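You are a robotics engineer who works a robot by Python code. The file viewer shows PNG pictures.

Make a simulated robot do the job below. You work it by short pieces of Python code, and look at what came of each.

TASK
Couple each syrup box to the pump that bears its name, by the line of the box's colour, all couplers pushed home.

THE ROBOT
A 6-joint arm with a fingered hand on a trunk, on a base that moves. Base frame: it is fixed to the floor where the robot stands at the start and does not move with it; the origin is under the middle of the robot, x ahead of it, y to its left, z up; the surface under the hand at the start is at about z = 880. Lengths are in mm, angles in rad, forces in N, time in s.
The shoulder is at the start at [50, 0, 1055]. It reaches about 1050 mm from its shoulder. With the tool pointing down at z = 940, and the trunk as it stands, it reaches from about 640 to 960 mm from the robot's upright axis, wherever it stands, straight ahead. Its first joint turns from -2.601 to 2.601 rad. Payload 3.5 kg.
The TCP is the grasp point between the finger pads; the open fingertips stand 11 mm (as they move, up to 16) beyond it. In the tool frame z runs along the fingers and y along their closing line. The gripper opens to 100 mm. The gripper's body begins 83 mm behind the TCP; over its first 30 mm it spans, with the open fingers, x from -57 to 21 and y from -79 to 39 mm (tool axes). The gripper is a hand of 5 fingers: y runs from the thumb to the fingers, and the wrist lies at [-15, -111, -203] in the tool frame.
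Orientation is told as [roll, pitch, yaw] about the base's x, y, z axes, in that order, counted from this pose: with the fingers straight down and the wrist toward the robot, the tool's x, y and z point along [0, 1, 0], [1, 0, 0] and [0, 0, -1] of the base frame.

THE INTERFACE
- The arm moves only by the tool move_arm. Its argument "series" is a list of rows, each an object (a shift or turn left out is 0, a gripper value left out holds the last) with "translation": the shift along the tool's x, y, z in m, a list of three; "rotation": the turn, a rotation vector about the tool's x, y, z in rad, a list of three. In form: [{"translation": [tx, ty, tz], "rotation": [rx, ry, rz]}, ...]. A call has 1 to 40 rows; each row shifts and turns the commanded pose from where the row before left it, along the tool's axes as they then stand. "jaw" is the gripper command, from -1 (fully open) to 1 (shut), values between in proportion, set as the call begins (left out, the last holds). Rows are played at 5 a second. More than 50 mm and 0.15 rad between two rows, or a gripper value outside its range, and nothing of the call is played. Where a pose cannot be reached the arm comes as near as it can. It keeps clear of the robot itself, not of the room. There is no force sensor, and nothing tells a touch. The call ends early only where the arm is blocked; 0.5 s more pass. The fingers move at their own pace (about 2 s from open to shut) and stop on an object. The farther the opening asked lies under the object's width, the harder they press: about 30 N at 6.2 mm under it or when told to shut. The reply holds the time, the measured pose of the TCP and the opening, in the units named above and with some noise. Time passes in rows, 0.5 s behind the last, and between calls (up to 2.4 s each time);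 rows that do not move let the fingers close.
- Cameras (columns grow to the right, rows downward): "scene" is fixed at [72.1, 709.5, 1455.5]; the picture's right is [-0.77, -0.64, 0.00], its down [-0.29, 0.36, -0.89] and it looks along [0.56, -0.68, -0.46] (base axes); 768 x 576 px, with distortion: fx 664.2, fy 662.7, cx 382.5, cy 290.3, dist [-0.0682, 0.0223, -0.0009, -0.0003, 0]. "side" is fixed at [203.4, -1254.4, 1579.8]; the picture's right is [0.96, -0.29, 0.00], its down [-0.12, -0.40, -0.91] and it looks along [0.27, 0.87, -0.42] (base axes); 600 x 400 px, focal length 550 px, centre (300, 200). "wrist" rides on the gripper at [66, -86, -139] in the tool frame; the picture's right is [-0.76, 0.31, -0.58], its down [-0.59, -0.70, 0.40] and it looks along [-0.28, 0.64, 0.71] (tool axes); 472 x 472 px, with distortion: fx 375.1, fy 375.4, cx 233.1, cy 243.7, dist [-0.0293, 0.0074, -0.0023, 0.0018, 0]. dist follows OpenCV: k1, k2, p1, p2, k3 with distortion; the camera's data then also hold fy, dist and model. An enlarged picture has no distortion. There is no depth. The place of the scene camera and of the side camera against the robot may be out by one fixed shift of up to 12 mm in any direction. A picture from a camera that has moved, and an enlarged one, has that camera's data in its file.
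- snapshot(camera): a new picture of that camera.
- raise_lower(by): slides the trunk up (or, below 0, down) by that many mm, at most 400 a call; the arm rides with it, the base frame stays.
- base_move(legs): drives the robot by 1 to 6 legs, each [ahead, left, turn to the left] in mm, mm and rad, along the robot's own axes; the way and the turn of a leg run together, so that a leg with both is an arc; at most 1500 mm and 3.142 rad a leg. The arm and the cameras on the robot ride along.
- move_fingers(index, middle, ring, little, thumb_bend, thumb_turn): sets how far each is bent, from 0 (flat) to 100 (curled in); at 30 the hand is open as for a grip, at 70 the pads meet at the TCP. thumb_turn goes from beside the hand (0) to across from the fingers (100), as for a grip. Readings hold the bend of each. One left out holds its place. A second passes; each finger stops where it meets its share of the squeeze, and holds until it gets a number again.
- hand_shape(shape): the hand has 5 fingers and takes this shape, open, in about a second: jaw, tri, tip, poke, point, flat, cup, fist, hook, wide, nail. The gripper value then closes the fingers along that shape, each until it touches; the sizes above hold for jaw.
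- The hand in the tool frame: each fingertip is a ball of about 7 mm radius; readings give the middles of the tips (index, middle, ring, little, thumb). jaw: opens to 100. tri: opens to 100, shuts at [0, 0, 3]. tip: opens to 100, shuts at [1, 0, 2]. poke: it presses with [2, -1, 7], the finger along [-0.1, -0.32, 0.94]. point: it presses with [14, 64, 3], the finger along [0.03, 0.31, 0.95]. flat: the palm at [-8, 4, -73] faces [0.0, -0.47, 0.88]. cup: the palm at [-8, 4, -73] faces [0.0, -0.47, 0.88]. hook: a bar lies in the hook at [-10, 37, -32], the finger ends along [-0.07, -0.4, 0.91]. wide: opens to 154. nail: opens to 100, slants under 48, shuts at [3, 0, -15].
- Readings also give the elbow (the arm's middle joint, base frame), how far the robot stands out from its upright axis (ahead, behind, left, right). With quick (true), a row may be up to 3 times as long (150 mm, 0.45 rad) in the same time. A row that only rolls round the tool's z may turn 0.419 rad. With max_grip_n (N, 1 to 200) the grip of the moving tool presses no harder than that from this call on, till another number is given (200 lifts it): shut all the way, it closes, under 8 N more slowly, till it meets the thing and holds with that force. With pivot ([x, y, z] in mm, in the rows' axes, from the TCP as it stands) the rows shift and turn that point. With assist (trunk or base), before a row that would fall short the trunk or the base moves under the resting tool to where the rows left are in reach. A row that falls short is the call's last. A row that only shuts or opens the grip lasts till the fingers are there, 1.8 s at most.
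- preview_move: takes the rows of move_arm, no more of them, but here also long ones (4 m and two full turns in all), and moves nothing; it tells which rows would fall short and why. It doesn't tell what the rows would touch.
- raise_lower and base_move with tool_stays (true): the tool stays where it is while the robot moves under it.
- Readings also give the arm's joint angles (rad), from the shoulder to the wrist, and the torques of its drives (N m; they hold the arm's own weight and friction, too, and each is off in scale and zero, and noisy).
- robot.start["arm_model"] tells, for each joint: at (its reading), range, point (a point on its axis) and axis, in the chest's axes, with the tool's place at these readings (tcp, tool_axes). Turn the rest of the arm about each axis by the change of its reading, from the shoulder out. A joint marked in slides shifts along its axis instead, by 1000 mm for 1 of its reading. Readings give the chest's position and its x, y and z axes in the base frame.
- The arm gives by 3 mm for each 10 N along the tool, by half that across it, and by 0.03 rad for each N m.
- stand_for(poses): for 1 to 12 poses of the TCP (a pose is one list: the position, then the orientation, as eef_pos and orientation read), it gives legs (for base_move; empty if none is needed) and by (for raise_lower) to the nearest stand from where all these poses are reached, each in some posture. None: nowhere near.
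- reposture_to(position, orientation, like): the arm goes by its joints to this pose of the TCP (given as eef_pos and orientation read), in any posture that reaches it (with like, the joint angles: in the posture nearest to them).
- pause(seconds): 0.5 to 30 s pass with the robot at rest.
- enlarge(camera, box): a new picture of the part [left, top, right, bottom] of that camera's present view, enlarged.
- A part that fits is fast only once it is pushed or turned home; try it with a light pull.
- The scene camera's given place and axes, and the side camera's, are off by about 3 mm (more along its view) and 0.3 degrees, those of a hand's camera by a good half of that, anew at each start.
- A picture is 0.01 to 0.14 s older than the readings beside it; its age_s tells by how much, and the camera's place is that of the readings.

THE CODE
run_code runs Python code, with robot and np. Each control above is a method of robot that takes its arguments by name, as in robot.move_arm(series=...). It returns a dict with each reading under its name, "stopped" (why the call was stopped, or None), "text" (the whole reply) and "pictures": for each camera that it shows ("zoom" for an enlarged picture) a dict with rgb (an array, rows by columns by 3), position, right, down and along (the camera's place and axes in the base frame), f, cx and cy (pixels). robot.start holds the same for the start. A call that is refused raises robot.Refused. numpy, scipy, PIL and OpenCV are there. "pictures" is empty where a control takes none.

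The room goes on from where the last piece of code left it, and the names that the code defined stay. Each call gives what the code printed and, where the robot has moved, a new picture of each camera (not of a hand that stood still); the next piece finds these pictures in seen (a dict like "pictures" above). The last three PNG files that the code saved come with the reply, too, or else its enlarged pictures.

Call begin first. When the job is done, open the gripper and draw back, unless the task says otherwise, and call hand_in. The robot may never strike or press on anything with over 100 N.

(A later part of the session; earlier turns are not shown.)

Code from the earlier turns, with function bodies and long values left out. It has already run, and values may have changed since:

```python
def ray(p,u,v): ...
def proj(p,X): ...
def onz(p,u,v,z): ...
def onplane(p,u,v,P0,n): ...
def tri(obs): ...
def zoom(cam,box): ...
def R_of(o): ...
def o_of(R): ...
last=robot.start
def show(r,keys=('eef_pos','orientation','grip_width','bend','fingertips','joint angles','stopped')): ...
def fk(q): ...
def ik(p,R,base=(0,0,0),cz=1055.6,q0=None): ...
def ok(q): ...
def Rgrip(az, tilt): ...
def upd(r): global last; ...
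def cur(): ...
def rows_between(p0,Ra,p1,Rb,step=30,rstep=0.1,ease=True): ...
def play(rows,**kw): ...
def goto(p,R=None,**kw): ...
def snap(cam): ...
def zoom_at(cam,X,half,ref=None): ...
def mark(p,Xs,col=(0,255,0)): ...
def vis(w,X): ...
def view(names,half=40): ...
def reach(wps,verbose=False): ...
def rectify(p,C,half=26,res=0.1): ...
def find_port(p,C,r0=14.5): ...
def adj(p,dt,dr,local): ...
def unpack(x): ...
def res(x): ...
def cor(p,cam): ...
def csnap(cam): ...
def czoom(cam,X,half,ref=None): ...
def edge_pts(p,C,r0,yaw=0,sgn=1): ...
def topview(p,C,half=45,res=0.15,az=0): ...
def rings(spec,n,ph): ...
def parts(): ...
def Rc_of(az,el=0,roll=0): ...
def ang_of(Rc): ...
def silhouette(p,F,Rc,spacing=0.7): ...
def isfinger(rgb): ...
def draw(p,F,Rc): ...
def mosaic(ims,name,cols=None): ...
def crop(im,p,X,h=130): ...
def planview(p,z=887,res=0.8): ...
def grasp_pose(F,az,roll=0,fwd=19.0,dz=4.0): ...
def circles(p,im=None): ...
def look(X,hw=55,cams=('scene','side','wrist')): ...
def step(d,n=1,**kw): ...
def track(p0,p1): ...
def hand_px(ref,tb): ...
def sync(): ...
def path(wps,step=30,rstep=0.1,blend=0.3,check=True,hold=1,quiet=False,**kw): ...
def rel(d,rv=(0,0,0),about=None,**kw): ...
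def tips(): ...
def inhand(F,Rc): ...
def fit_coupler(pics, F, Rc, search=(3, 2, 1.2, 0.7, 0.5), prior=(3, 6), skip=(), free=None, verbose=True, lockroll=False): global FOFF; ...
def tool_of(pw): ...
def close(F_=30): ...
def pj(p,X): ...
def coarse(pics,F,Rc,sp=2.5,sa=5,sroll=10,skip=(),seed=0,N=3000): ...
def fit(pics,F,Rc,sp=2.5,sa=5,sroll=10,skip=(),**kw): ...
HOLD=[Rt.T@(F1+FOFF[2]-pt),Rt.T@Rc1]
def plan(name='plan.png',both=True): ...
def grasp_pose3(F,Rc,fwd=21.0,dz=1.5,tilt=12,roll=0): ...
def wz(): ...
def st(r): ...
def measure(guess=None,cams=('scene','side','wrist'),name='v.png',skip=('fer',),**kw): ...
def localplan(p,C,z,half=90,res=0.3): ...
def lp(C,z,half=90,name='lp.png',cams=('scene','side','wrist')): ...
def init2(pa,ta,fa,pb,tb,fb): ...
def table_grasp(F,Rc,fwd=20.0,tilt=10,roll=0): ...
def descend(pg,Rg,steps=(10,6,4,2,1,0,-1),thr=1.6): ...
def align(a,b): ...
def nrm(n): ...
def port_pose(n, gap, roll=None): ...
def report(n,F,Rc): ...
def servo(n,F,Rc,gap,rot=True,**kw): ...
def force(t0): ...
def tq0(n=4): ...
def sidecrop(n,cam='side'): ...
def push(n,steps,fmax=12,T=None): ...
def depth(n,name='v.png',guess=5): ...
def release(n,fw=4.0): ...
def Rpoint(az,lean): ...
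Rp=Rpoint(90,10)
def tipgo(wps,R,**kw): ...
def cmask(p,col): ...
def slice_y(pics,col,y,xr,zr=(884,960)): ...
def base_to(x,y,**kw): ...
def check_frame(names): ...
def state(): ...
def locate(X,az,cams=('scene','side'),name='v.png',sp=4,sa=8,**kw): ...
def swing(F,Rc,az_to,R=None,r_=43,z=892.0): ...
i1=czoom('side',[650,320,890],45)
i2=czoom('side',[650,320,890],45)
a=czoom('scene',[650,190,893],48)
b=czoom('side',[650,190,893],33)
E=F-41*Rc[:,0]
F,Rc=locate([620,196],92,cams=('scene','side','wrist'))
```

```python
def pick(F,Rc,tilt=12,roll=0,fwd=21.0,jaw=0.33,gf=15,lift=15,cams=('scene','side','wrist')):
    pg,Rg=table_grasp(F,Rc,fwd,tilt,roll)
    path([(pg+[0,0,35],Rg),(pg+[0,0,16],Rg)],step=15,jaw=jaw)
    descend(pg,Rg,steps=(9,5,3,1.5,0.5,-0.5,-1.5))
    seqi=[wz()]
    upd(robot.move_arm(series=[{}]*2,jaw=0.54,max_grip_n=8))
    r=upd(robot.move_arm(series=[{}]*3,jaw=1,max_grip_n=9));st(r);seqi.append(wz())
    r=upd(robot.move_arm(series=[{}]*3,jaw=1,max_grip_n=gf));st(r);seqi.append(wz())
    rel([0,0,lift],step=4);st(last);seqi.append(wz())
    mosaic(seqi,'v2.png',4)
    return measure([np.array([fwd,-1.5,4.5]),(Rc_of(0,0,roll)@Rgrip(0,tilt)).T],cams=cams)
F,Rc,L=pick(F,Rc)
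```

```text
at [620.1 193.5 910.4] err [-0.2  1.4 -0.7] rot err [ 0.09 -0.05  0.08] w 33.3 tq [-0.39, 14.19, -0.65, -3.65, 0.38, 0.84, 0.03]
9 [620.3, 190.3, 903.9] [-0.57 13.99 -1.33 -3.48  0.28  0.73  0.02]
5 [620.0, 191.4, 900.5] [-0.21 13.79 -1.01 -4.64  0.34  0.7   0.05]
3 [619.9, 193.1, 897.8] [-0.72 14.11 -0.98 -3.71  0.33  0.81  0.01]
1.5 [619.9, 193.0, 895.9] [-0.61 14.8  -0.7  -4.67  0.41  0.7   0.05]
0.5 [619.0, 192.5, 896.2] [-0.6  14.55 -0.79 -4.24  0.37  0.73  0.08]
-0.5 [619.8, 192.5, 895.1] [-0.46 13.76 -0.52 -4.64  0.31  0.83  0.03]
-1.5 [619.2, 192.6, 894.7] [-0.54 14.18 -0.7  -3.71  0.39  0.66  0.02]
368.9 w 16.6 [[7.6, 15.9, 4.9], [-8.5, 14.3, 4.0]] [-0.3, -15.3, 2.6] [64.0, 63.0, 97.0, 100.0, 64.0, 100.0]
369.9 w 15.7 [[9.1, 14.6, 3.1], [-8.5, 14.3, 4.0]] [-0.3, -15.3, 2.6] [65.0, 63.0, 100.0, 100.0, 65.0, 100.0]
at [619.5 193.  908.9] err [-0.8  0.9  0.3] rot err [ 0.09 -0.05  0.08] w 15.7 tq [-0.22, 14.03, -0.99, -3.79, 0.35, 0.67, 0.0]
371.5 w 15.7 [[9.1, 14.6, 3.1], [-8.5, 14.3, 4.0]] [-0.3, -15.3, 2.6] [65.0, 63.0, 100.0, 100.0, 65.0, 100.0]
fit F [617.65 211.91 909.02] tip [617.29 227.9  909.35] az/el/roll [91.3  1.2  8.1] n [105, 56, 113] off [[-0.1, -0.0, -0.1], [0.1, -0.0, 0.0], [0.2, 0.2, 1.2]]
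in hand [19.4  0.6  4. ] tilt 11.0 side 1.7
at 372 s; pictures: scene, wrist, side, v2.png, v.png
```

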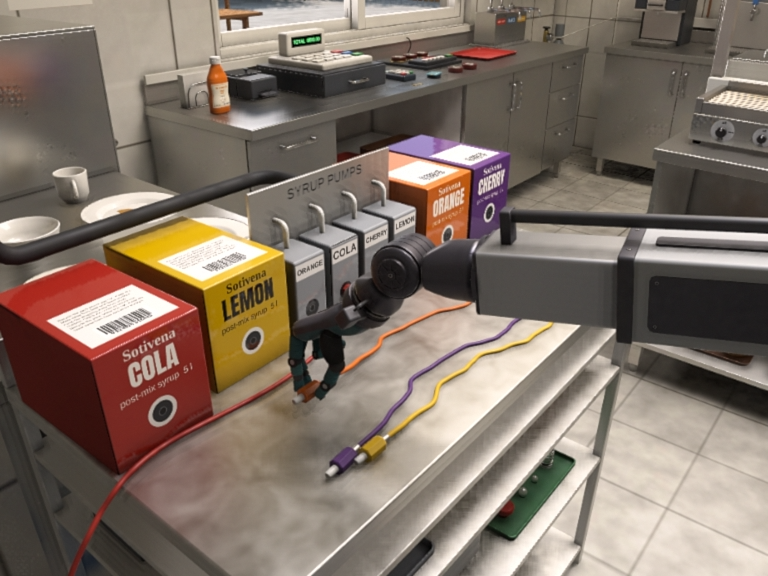

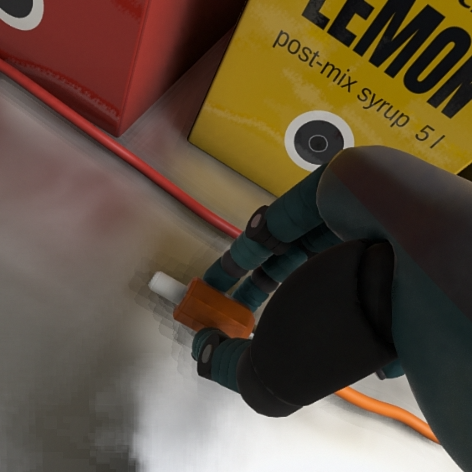

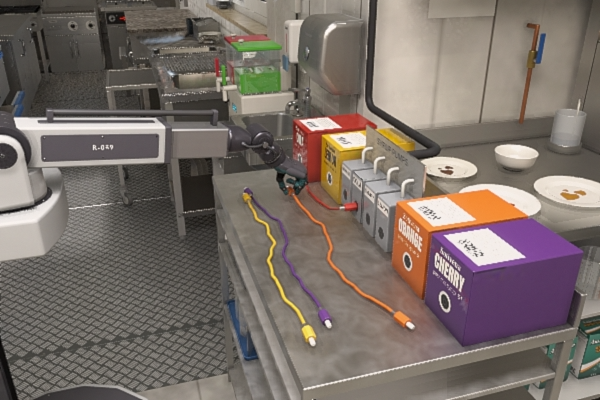

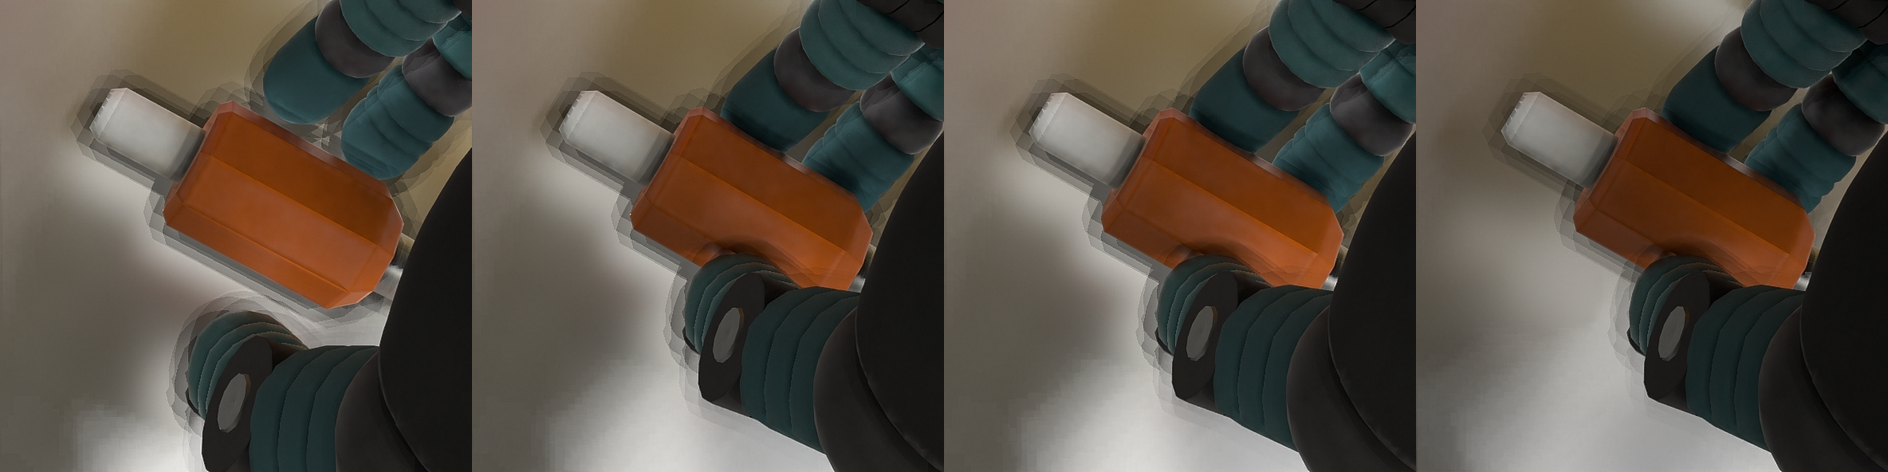

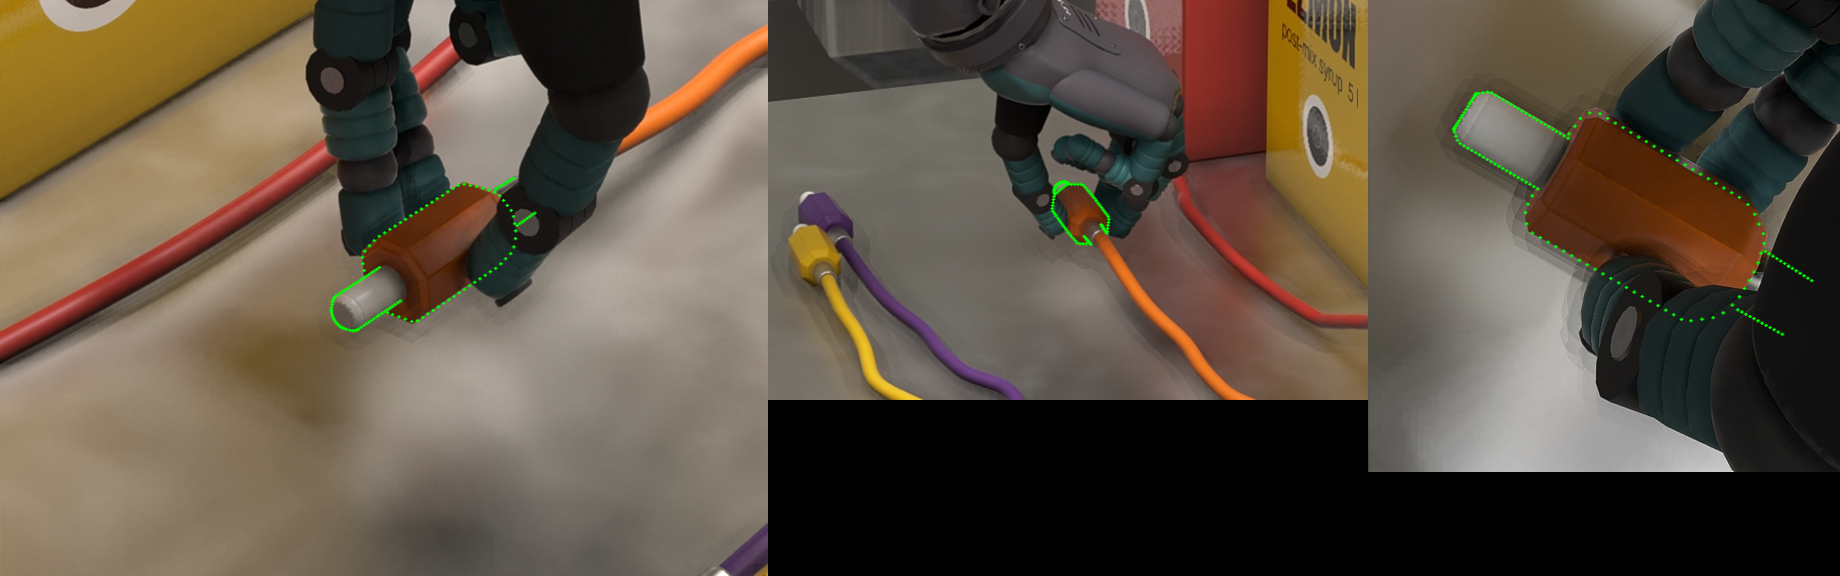

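```python
def carry(stages,roll_end=8,tilt=11,step=10):
    ims=[]
    for k,(p,az) in enumerate(stages):
        goto(p,Rc_of(az,0,roll_end*(k+1)/len(stages))@Rgrip(0,tilt),step=step,rstep=0.06,quiet=True);st(last)
        z=wz();pt,Rt=tool_of(z);ims.append(draw(z,pt+Rt@HOLD[0],Rt@HOLD[1]))
        if last['grip_width']<8: print('grip lost?');break
    mosaic(ims,'v2.png',min(4,len(ims)))
carry([([625,160,932],78),([640,125,942],55)],roll_end=4)
plan()
```

```text
373.6 w 15.7 [[9.1, 14.6, 3.1], [-8.5, 14.3, 4.0]] [-0.3, -15.3, 2.6] [65.0, 63.0, 100.0, 100.0, 65.0, 100.0]
375.7 w 15.8 [[9.1, 14.6, 3.1], [-8.5, 14.3, 4.0]] [-0.3, -15.3, 2.6] [65.0, 63.0, 100.0, 100.0, 65.0, 100.0]
at 376 s; pictures: scene, wrist, side, v2.png, plan.png
```

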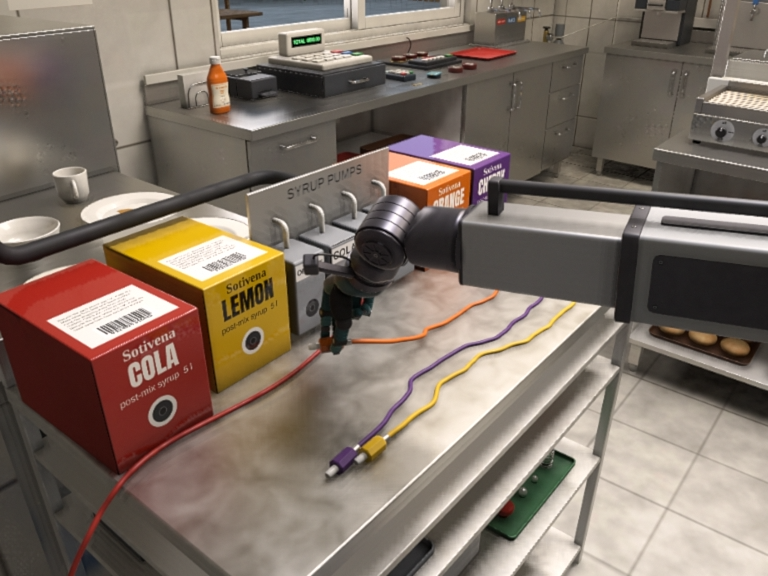

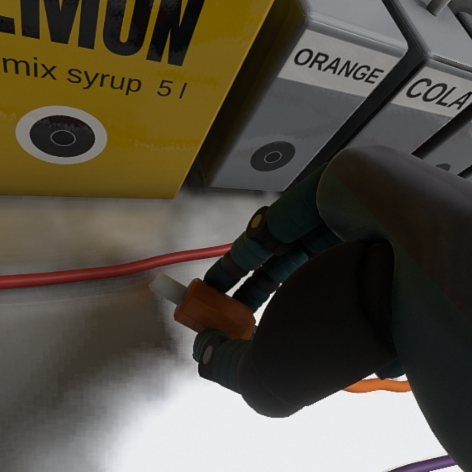

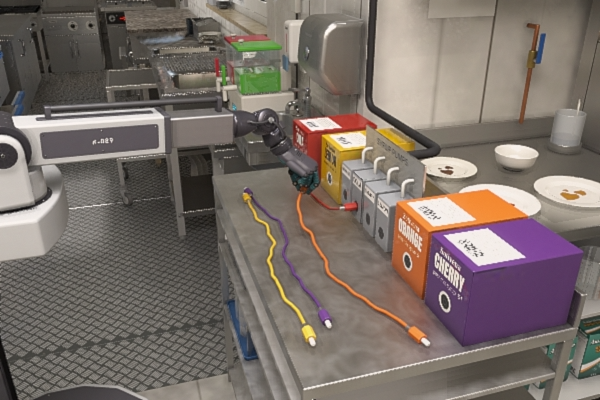

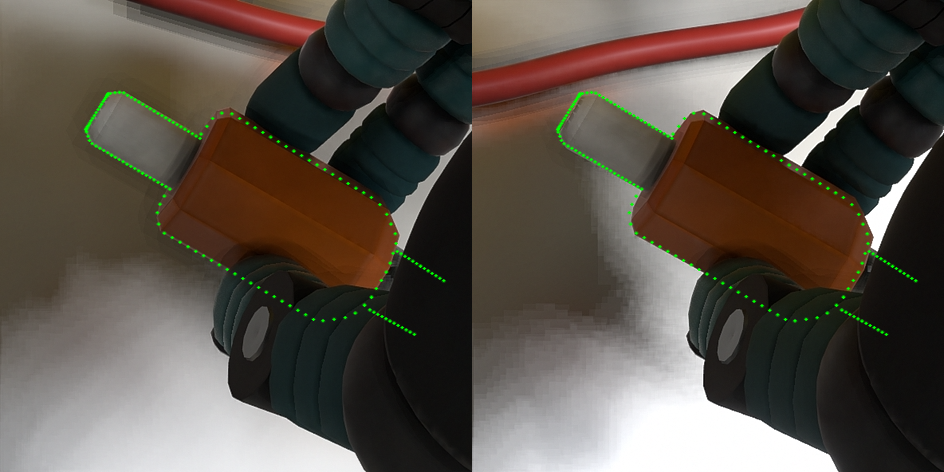

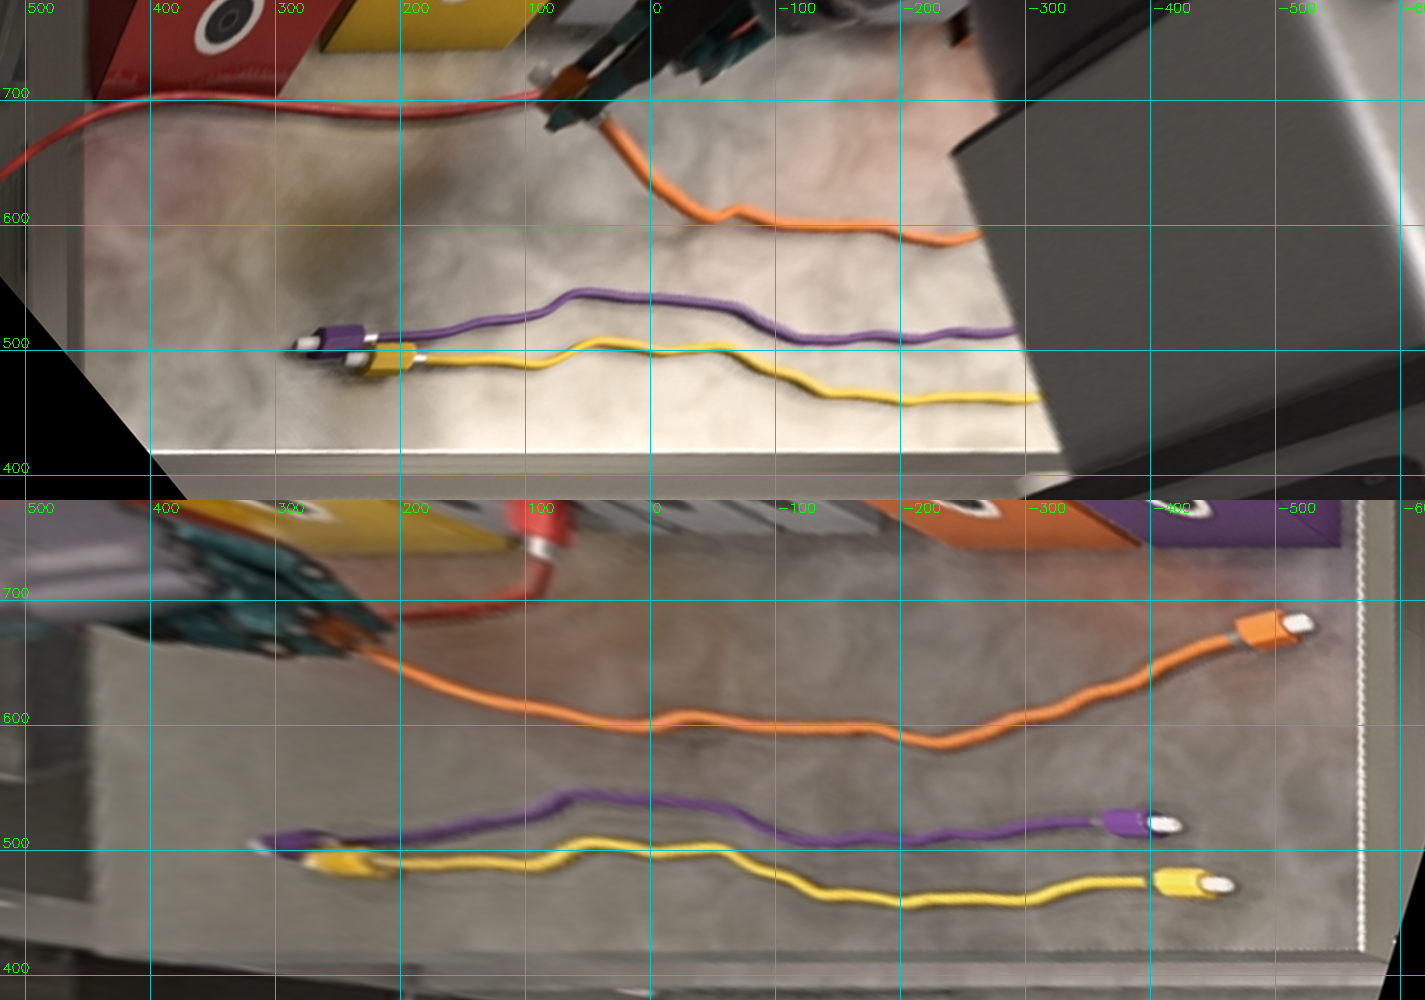

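```python
n='pORANGE'
p1,R1=port_pose(n,14)
carry([([660,98,945],32),([678,76,945],14),(p1+[0,0,3],0)],roll_end=8)
F,Rc,L=measure();report(n,F,Rc)
```

```text
377.8 w 15.8 [[9.1, 14.6, 3.1], [-8.5, 14.3, 4.0]] [-1.8, -14.8, 2.7] [65.0, 63.0, 100.0, 100.0, 65.0, 100.0]
379.7 w 15.7 [[9.1, 14.6, 3.1], [-8.5, 14.3, 4.0]] [-1.8, -14.8, 2.7] [65.0, 63.0, 100.0, 100.0, 65.0, 100.0]
381.6 w 15.0 [[8.6, 15.2, 2.9], [-8.4, 15.0, 3.9]] [-0.6, -15.1, 2.9] [66.0, 64.0, 100.0, 100.0, 65.0, 100.0]
fit F [711.31  62.88 941.78] tip [727.29  63.45 942.27] az/el/roll [ 2.   1.8 10.2] n [62, 84, 114] off [[-0.1, -0.0, -0.0], [-0.1, 0.0, -0.0], [1.9, -0.2, 0.5]]
in hand [19.3 -0.9  3. ] tilt 9.5 side -2.1
pORANGE: tip gap 14.51 left -0.03 up 3.60; axis left 1.9 up 1.8
at 382 s; pictures: scene, wrist, side, v2.png, v.png
```

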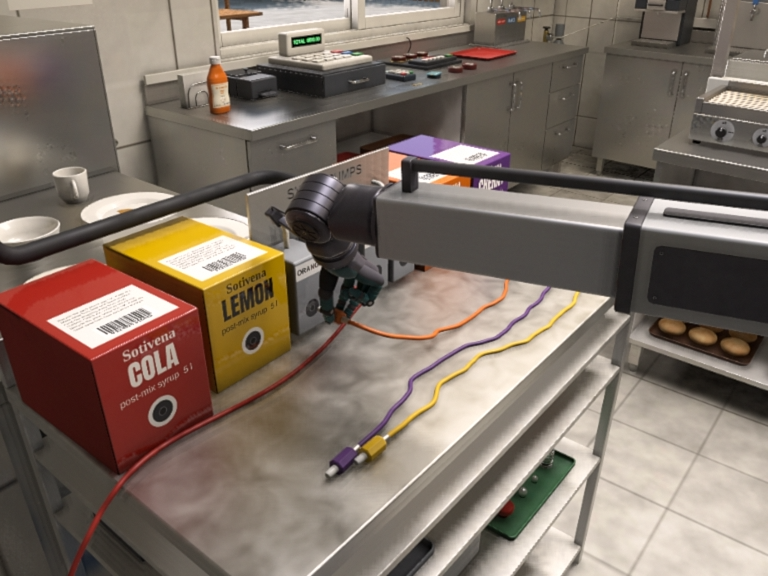

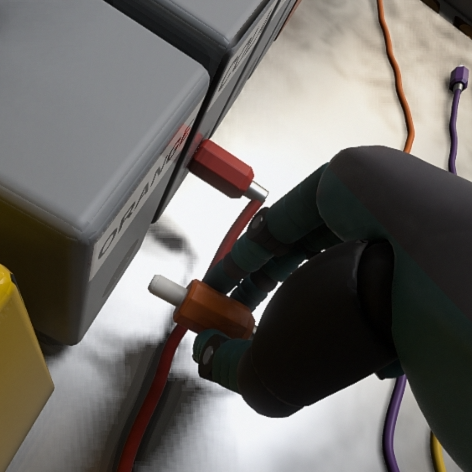

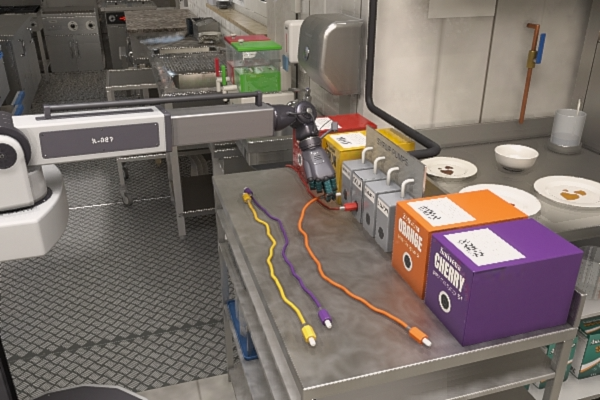

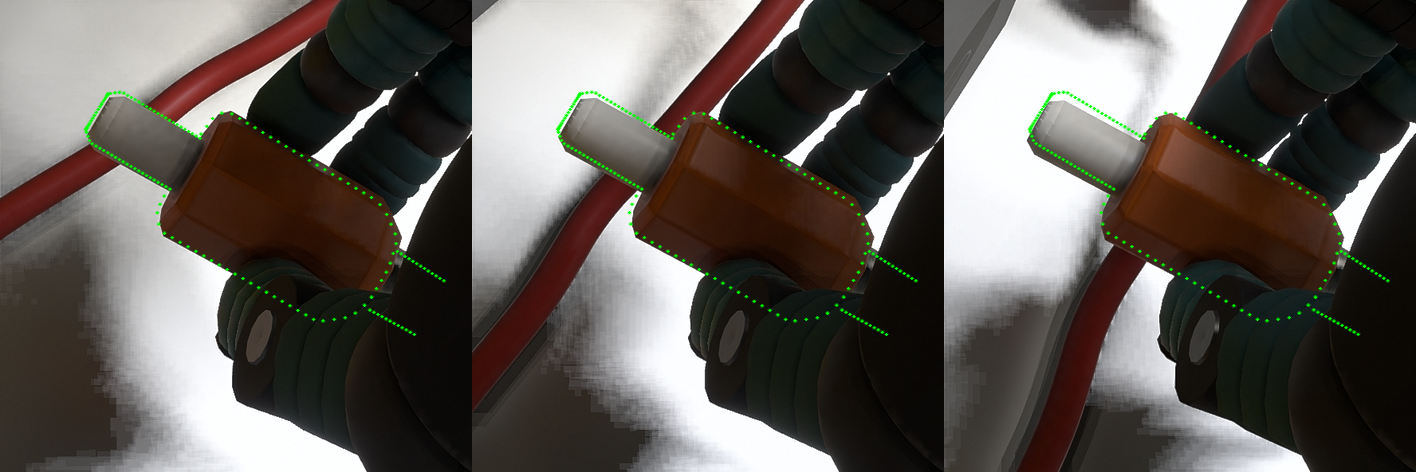

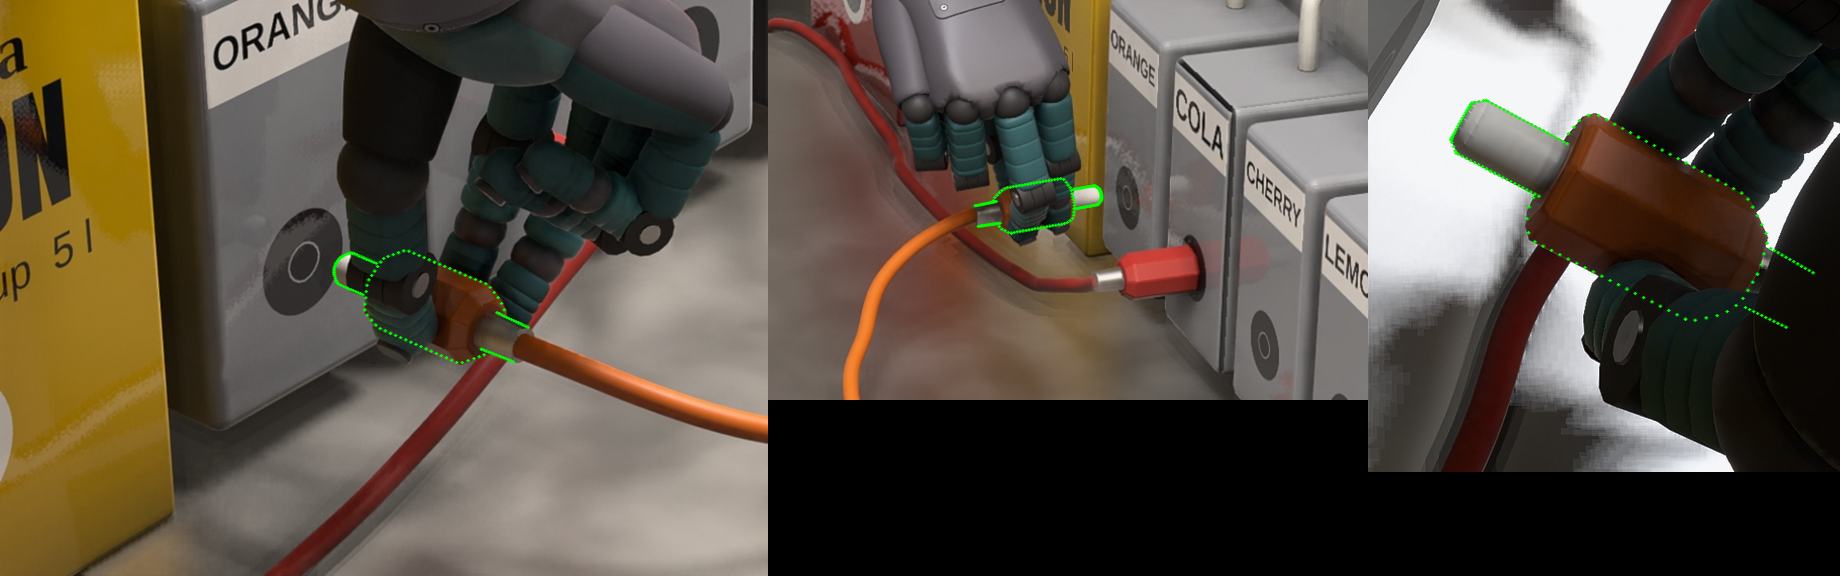

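```python
servo(n,F,Rc,4)
F,Rc,L=measure(sp=1.2,sa=2,sroll=4,cams=('scene','side'));t=report(n,F,Rc)
```

```text
at [702.4  63.7 940.2] err [-0.5 -0.7  0.9] rot err [-0.1  -0.39  0.16] w 15.0 tq [-0.59, 17.08, -0.94, -1.2, -0.42, -0.01, 0.03]
fit F [721.35  64.28 939.13] tip [737.34  64.57 939.59] az/el/roll [ 1.   1.7 14.5] n [44, 87] off [[-0.1, -0.0, -0.1], [0.1, 0.0, 0.1]]
in hand [18.2 -0.6  3.2] tilt 8.0 side -3.3
pORANGE: tip gap 4.46 left 1.07 up 0.92; axis left 0.9 up 1.7
at 383 s; pictures: scene, wrist, side, v.png
```

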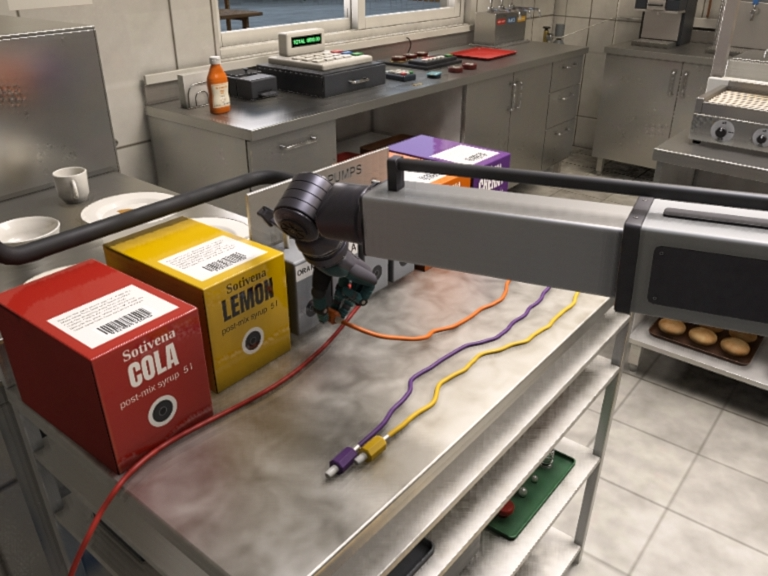

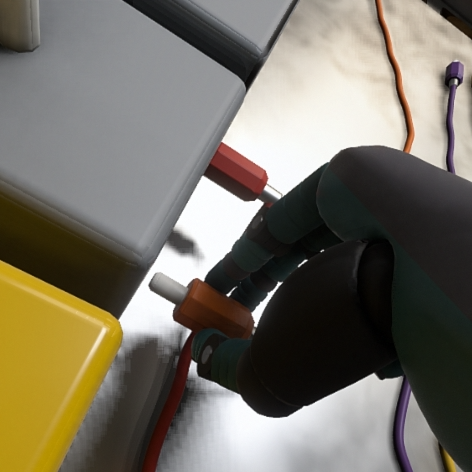

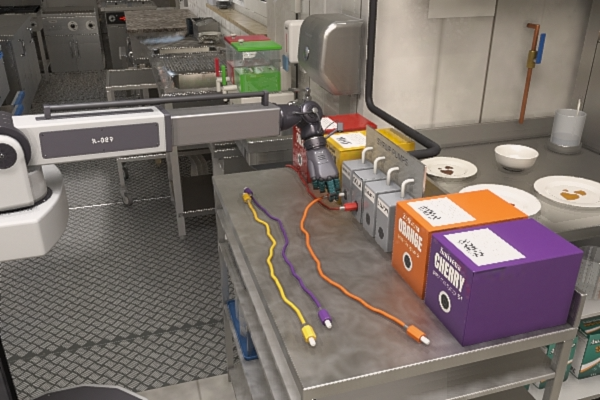

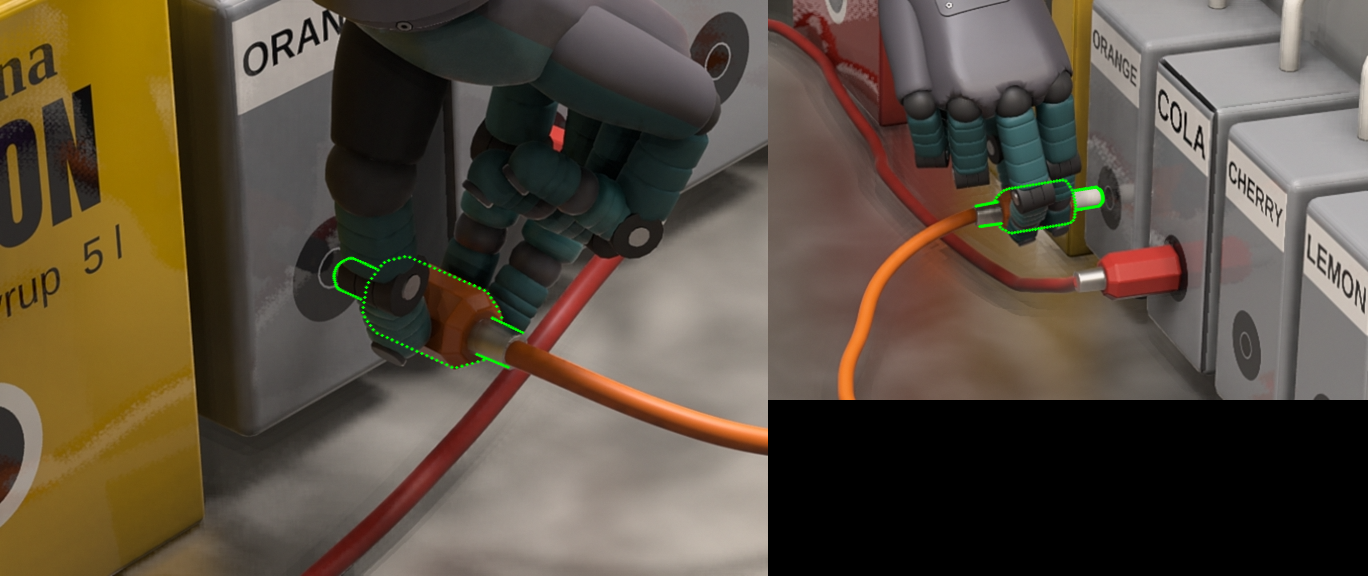

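```python
F,Rc,L=measure(sp=1.2,sa=2,sroll=4,name='v2.png');t=report(n,F,Rc)
servo(n,F,Rc,1.5,rot=False)
T0=tq0(3)
push(n,[3,3,3,3],7)
```

```text
fit F [721.34  63.48 940.67] tip [737.25  63.27 942.32] az/el/roll [-0.8  5.9 10.8] n [39, 84, 112] off [[-0.1, -0.0, -0.1], [-0.1, 0.0, -0.0], [2.1, 0.1, 0.9]]
in hand [19.8 -1.   1.2] tilt 3.8 side -1.9
pORANGE: tip gap 4.55 left -0.22 up 3.65; axis left -0.9 up 5.9
at [705.3  65.2 937.1] err [-0.6  0.6  1.5] rot err [-0.1  -0.39  0.16] w 16.2 tq [-0.57, 17.24, -1.28, -1.54, -0.45, 0.01, 0.02]
3 [707.8, 64.7, 935.5] [-1.1  0.1 -0.1] F [ 0.4 -0.4 -0.9] 15.3
3 [709.6, 64.5, 936.2] [-2.3 -0.1  0.6] F [ 1.1 -0.9  0. ] 15.4
3 [712.9, 64.4, 936.2] [-2.  -0.2  0.6] F [ 6.6 -0.3  0.6] 15.4
3 [714.2, 64.1, 935.9] [-3.7 -0.5  0.3] F [9.6 0.  0.2] 15.4
at 397 s; pictures: scene, wrist, side, v2.png, v.png
```

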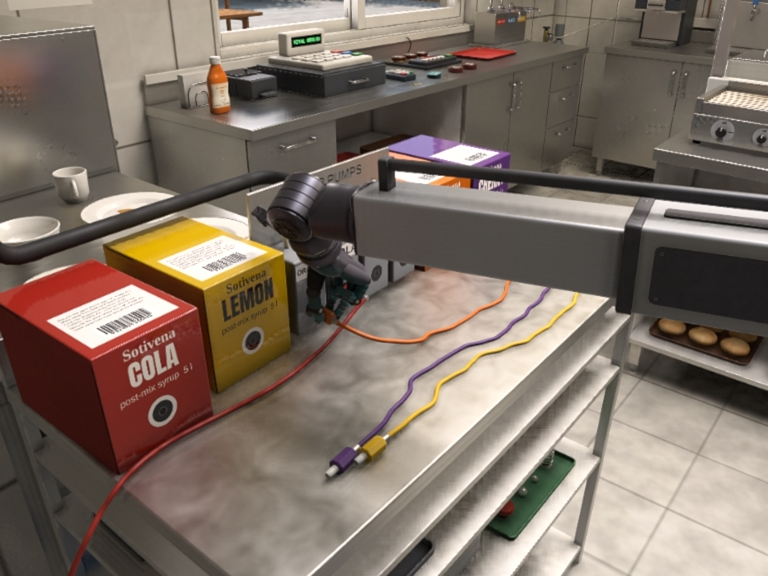

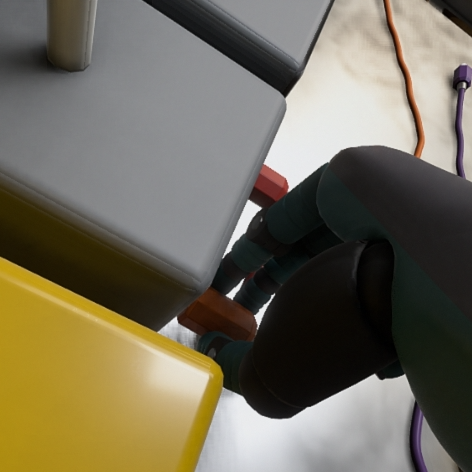

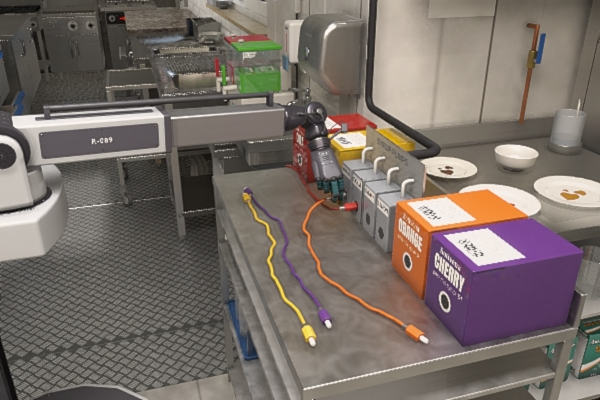

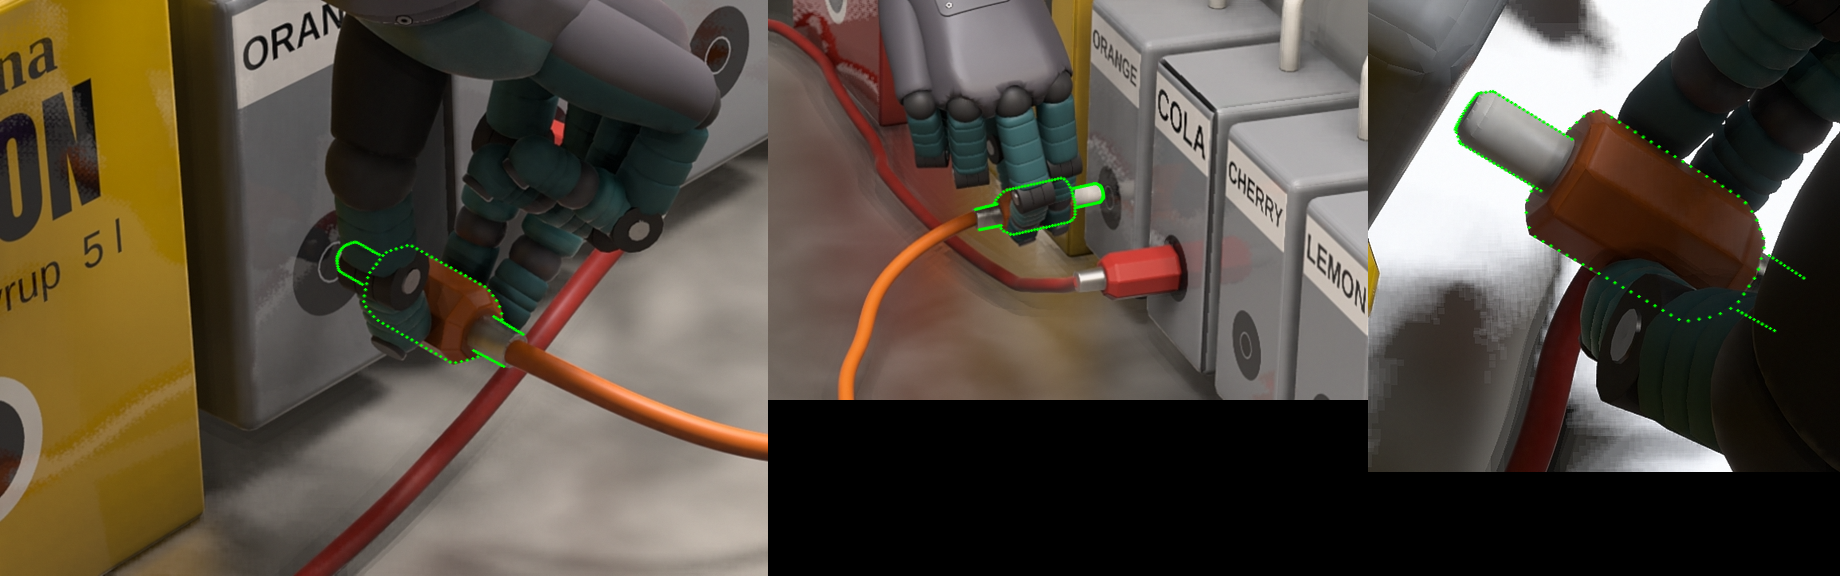

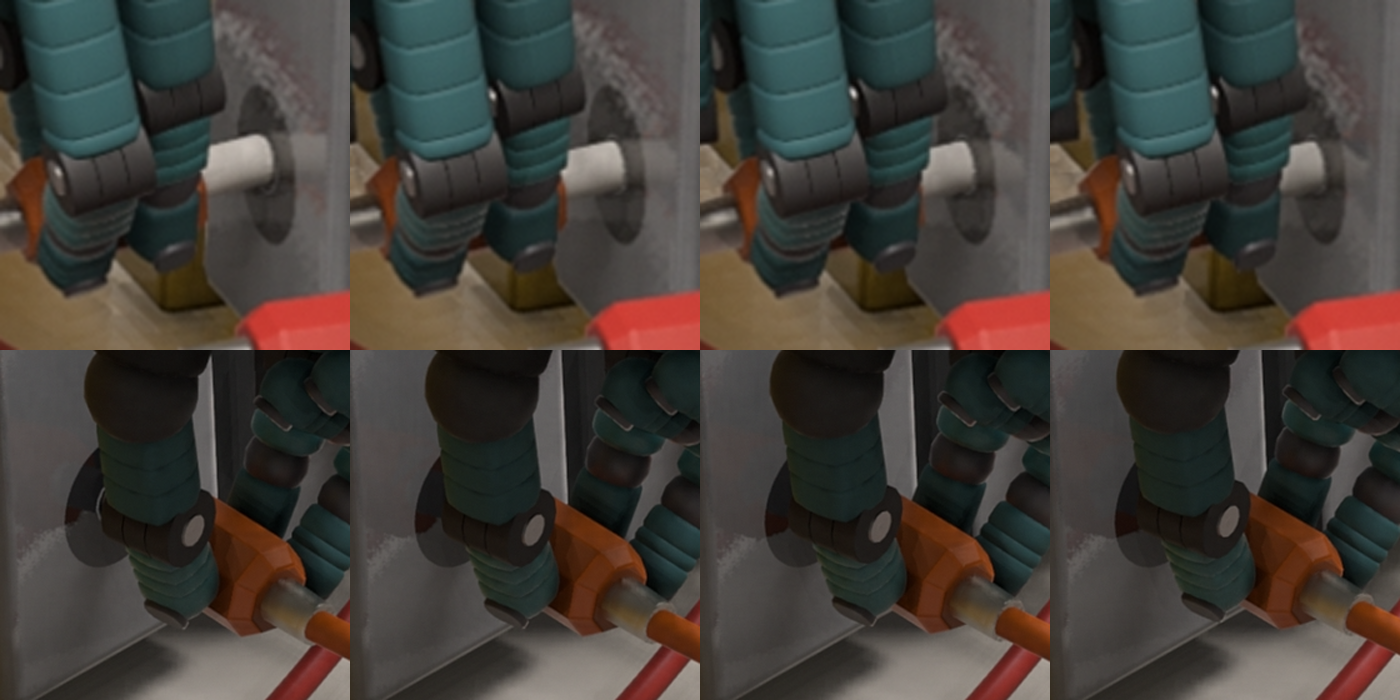

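```python
rel([-2.5,0,0],step=2,quiet=True);print(force(T0))
rel([0,0,3.5],step=1,hold=2,quiet=True);print(force(T0));st(last)
F,Rc=depth(n,'v2.png',8)
```

```text
[ 4.381 -0.367  0.633]
[ 3.084 -0.831  2.53 ]
399.4 w 16.3 [[6.8, 14.9, 3.2], [-10.2, 13.9, 4.2]] [-1.6, -16.5, 3.0] [66.0, 65.0, 100.0, 100.0, 65.0, 100.0]
fit F [730.99  63.15 937.44] tip [746.95  62.32 938.06] az/el/roll [-3.   2.2 18. ] n [64, 67] off [[-0.1, -0.0, -0.0], [0.1, 0.0, 0.0]]
body to face 10.81
at 399 s; pictures: scene, wrist, side, v2.png
```

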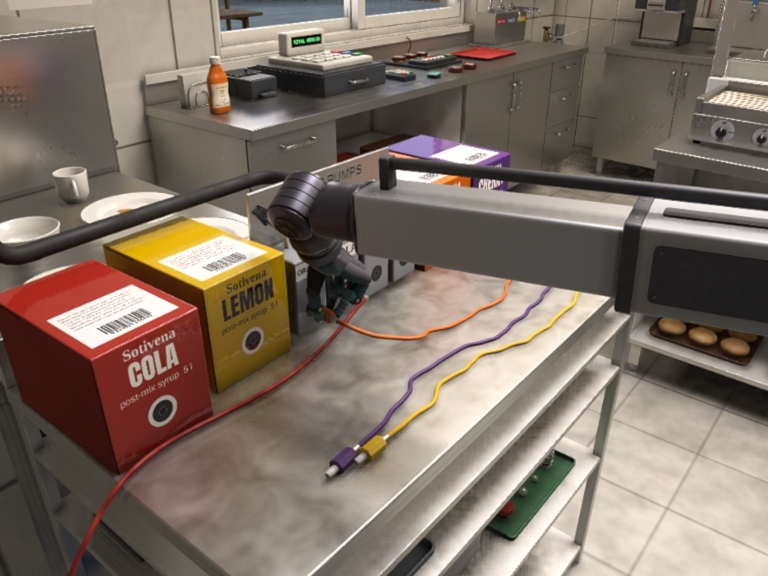

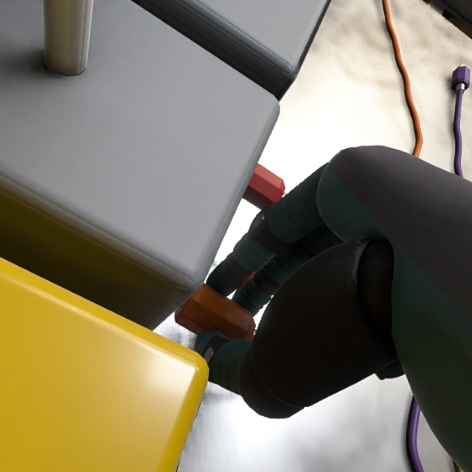

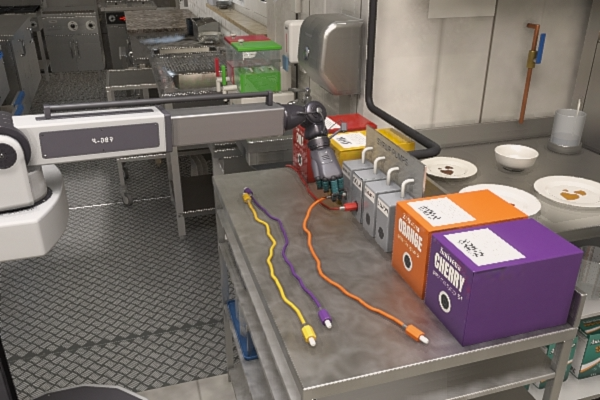

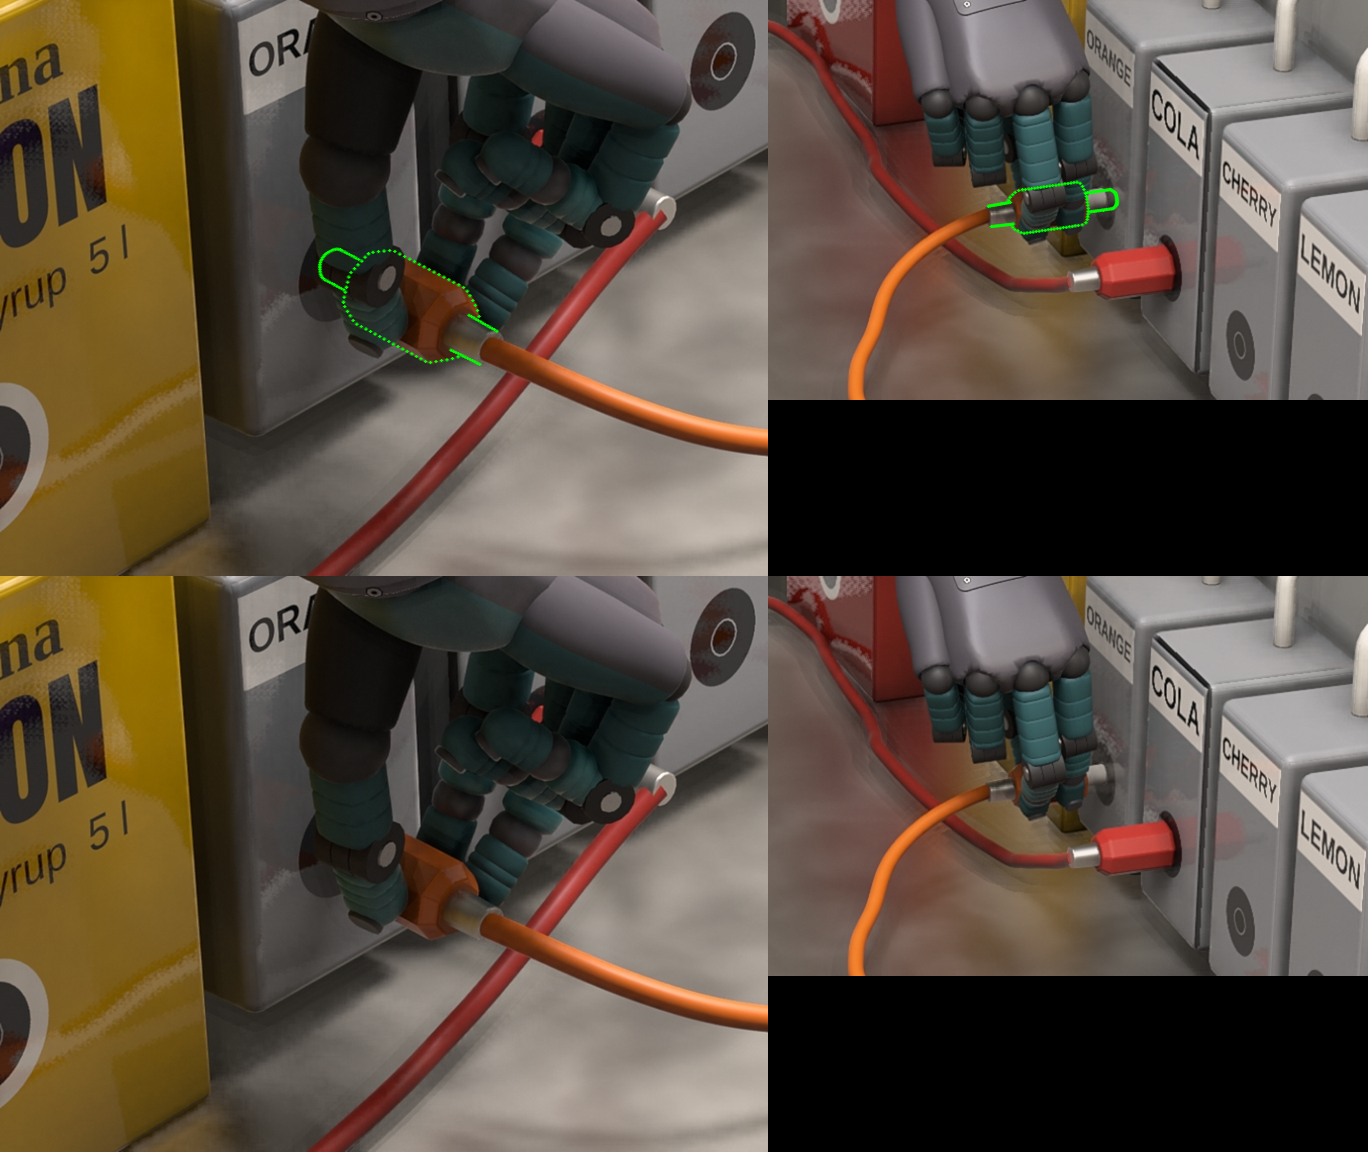

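```python
rel([-1,-0.6,1.9],step=1,hold=2,quiet=True);print(force(T0))
push(n,[2,2,2,2],8)
F,Rc=depth(n,'v2.png',6)
```

```text
[4.003 0.451 1.863]
2 [714.8, 63.8, 940.8] [-1.6 -0.2 -0.2] F [ 3.8 -0.2  2. ] 15.3
2 [716.2, 63.8, 939.3] [-2.2 -0.2 -1.7] F [ 3.7 -0.9  1.7] 15.3
2 [717.4, 64.7, 940.8] [-3.   0.7 -0.2] F [ 6.8 -0.4  1.9] 14.8
2 [718.3, 63.1, 940.4] [-4.1 -0.9 -0.6] F [ 8.2 -0.2  2. ] 14.9
fit F [736.4   63.22 938.77] tip [752.39  62.71 938.65] az/el/roll [-1.8 -0.4 15.5] n [62, 69] off [[-0.1, -0.0, -0.0], [0.1, 0.0, 0.0]]
body to face 5.41
at 406 s; pictures: scene, wrist, side, v.png, v2.png
```

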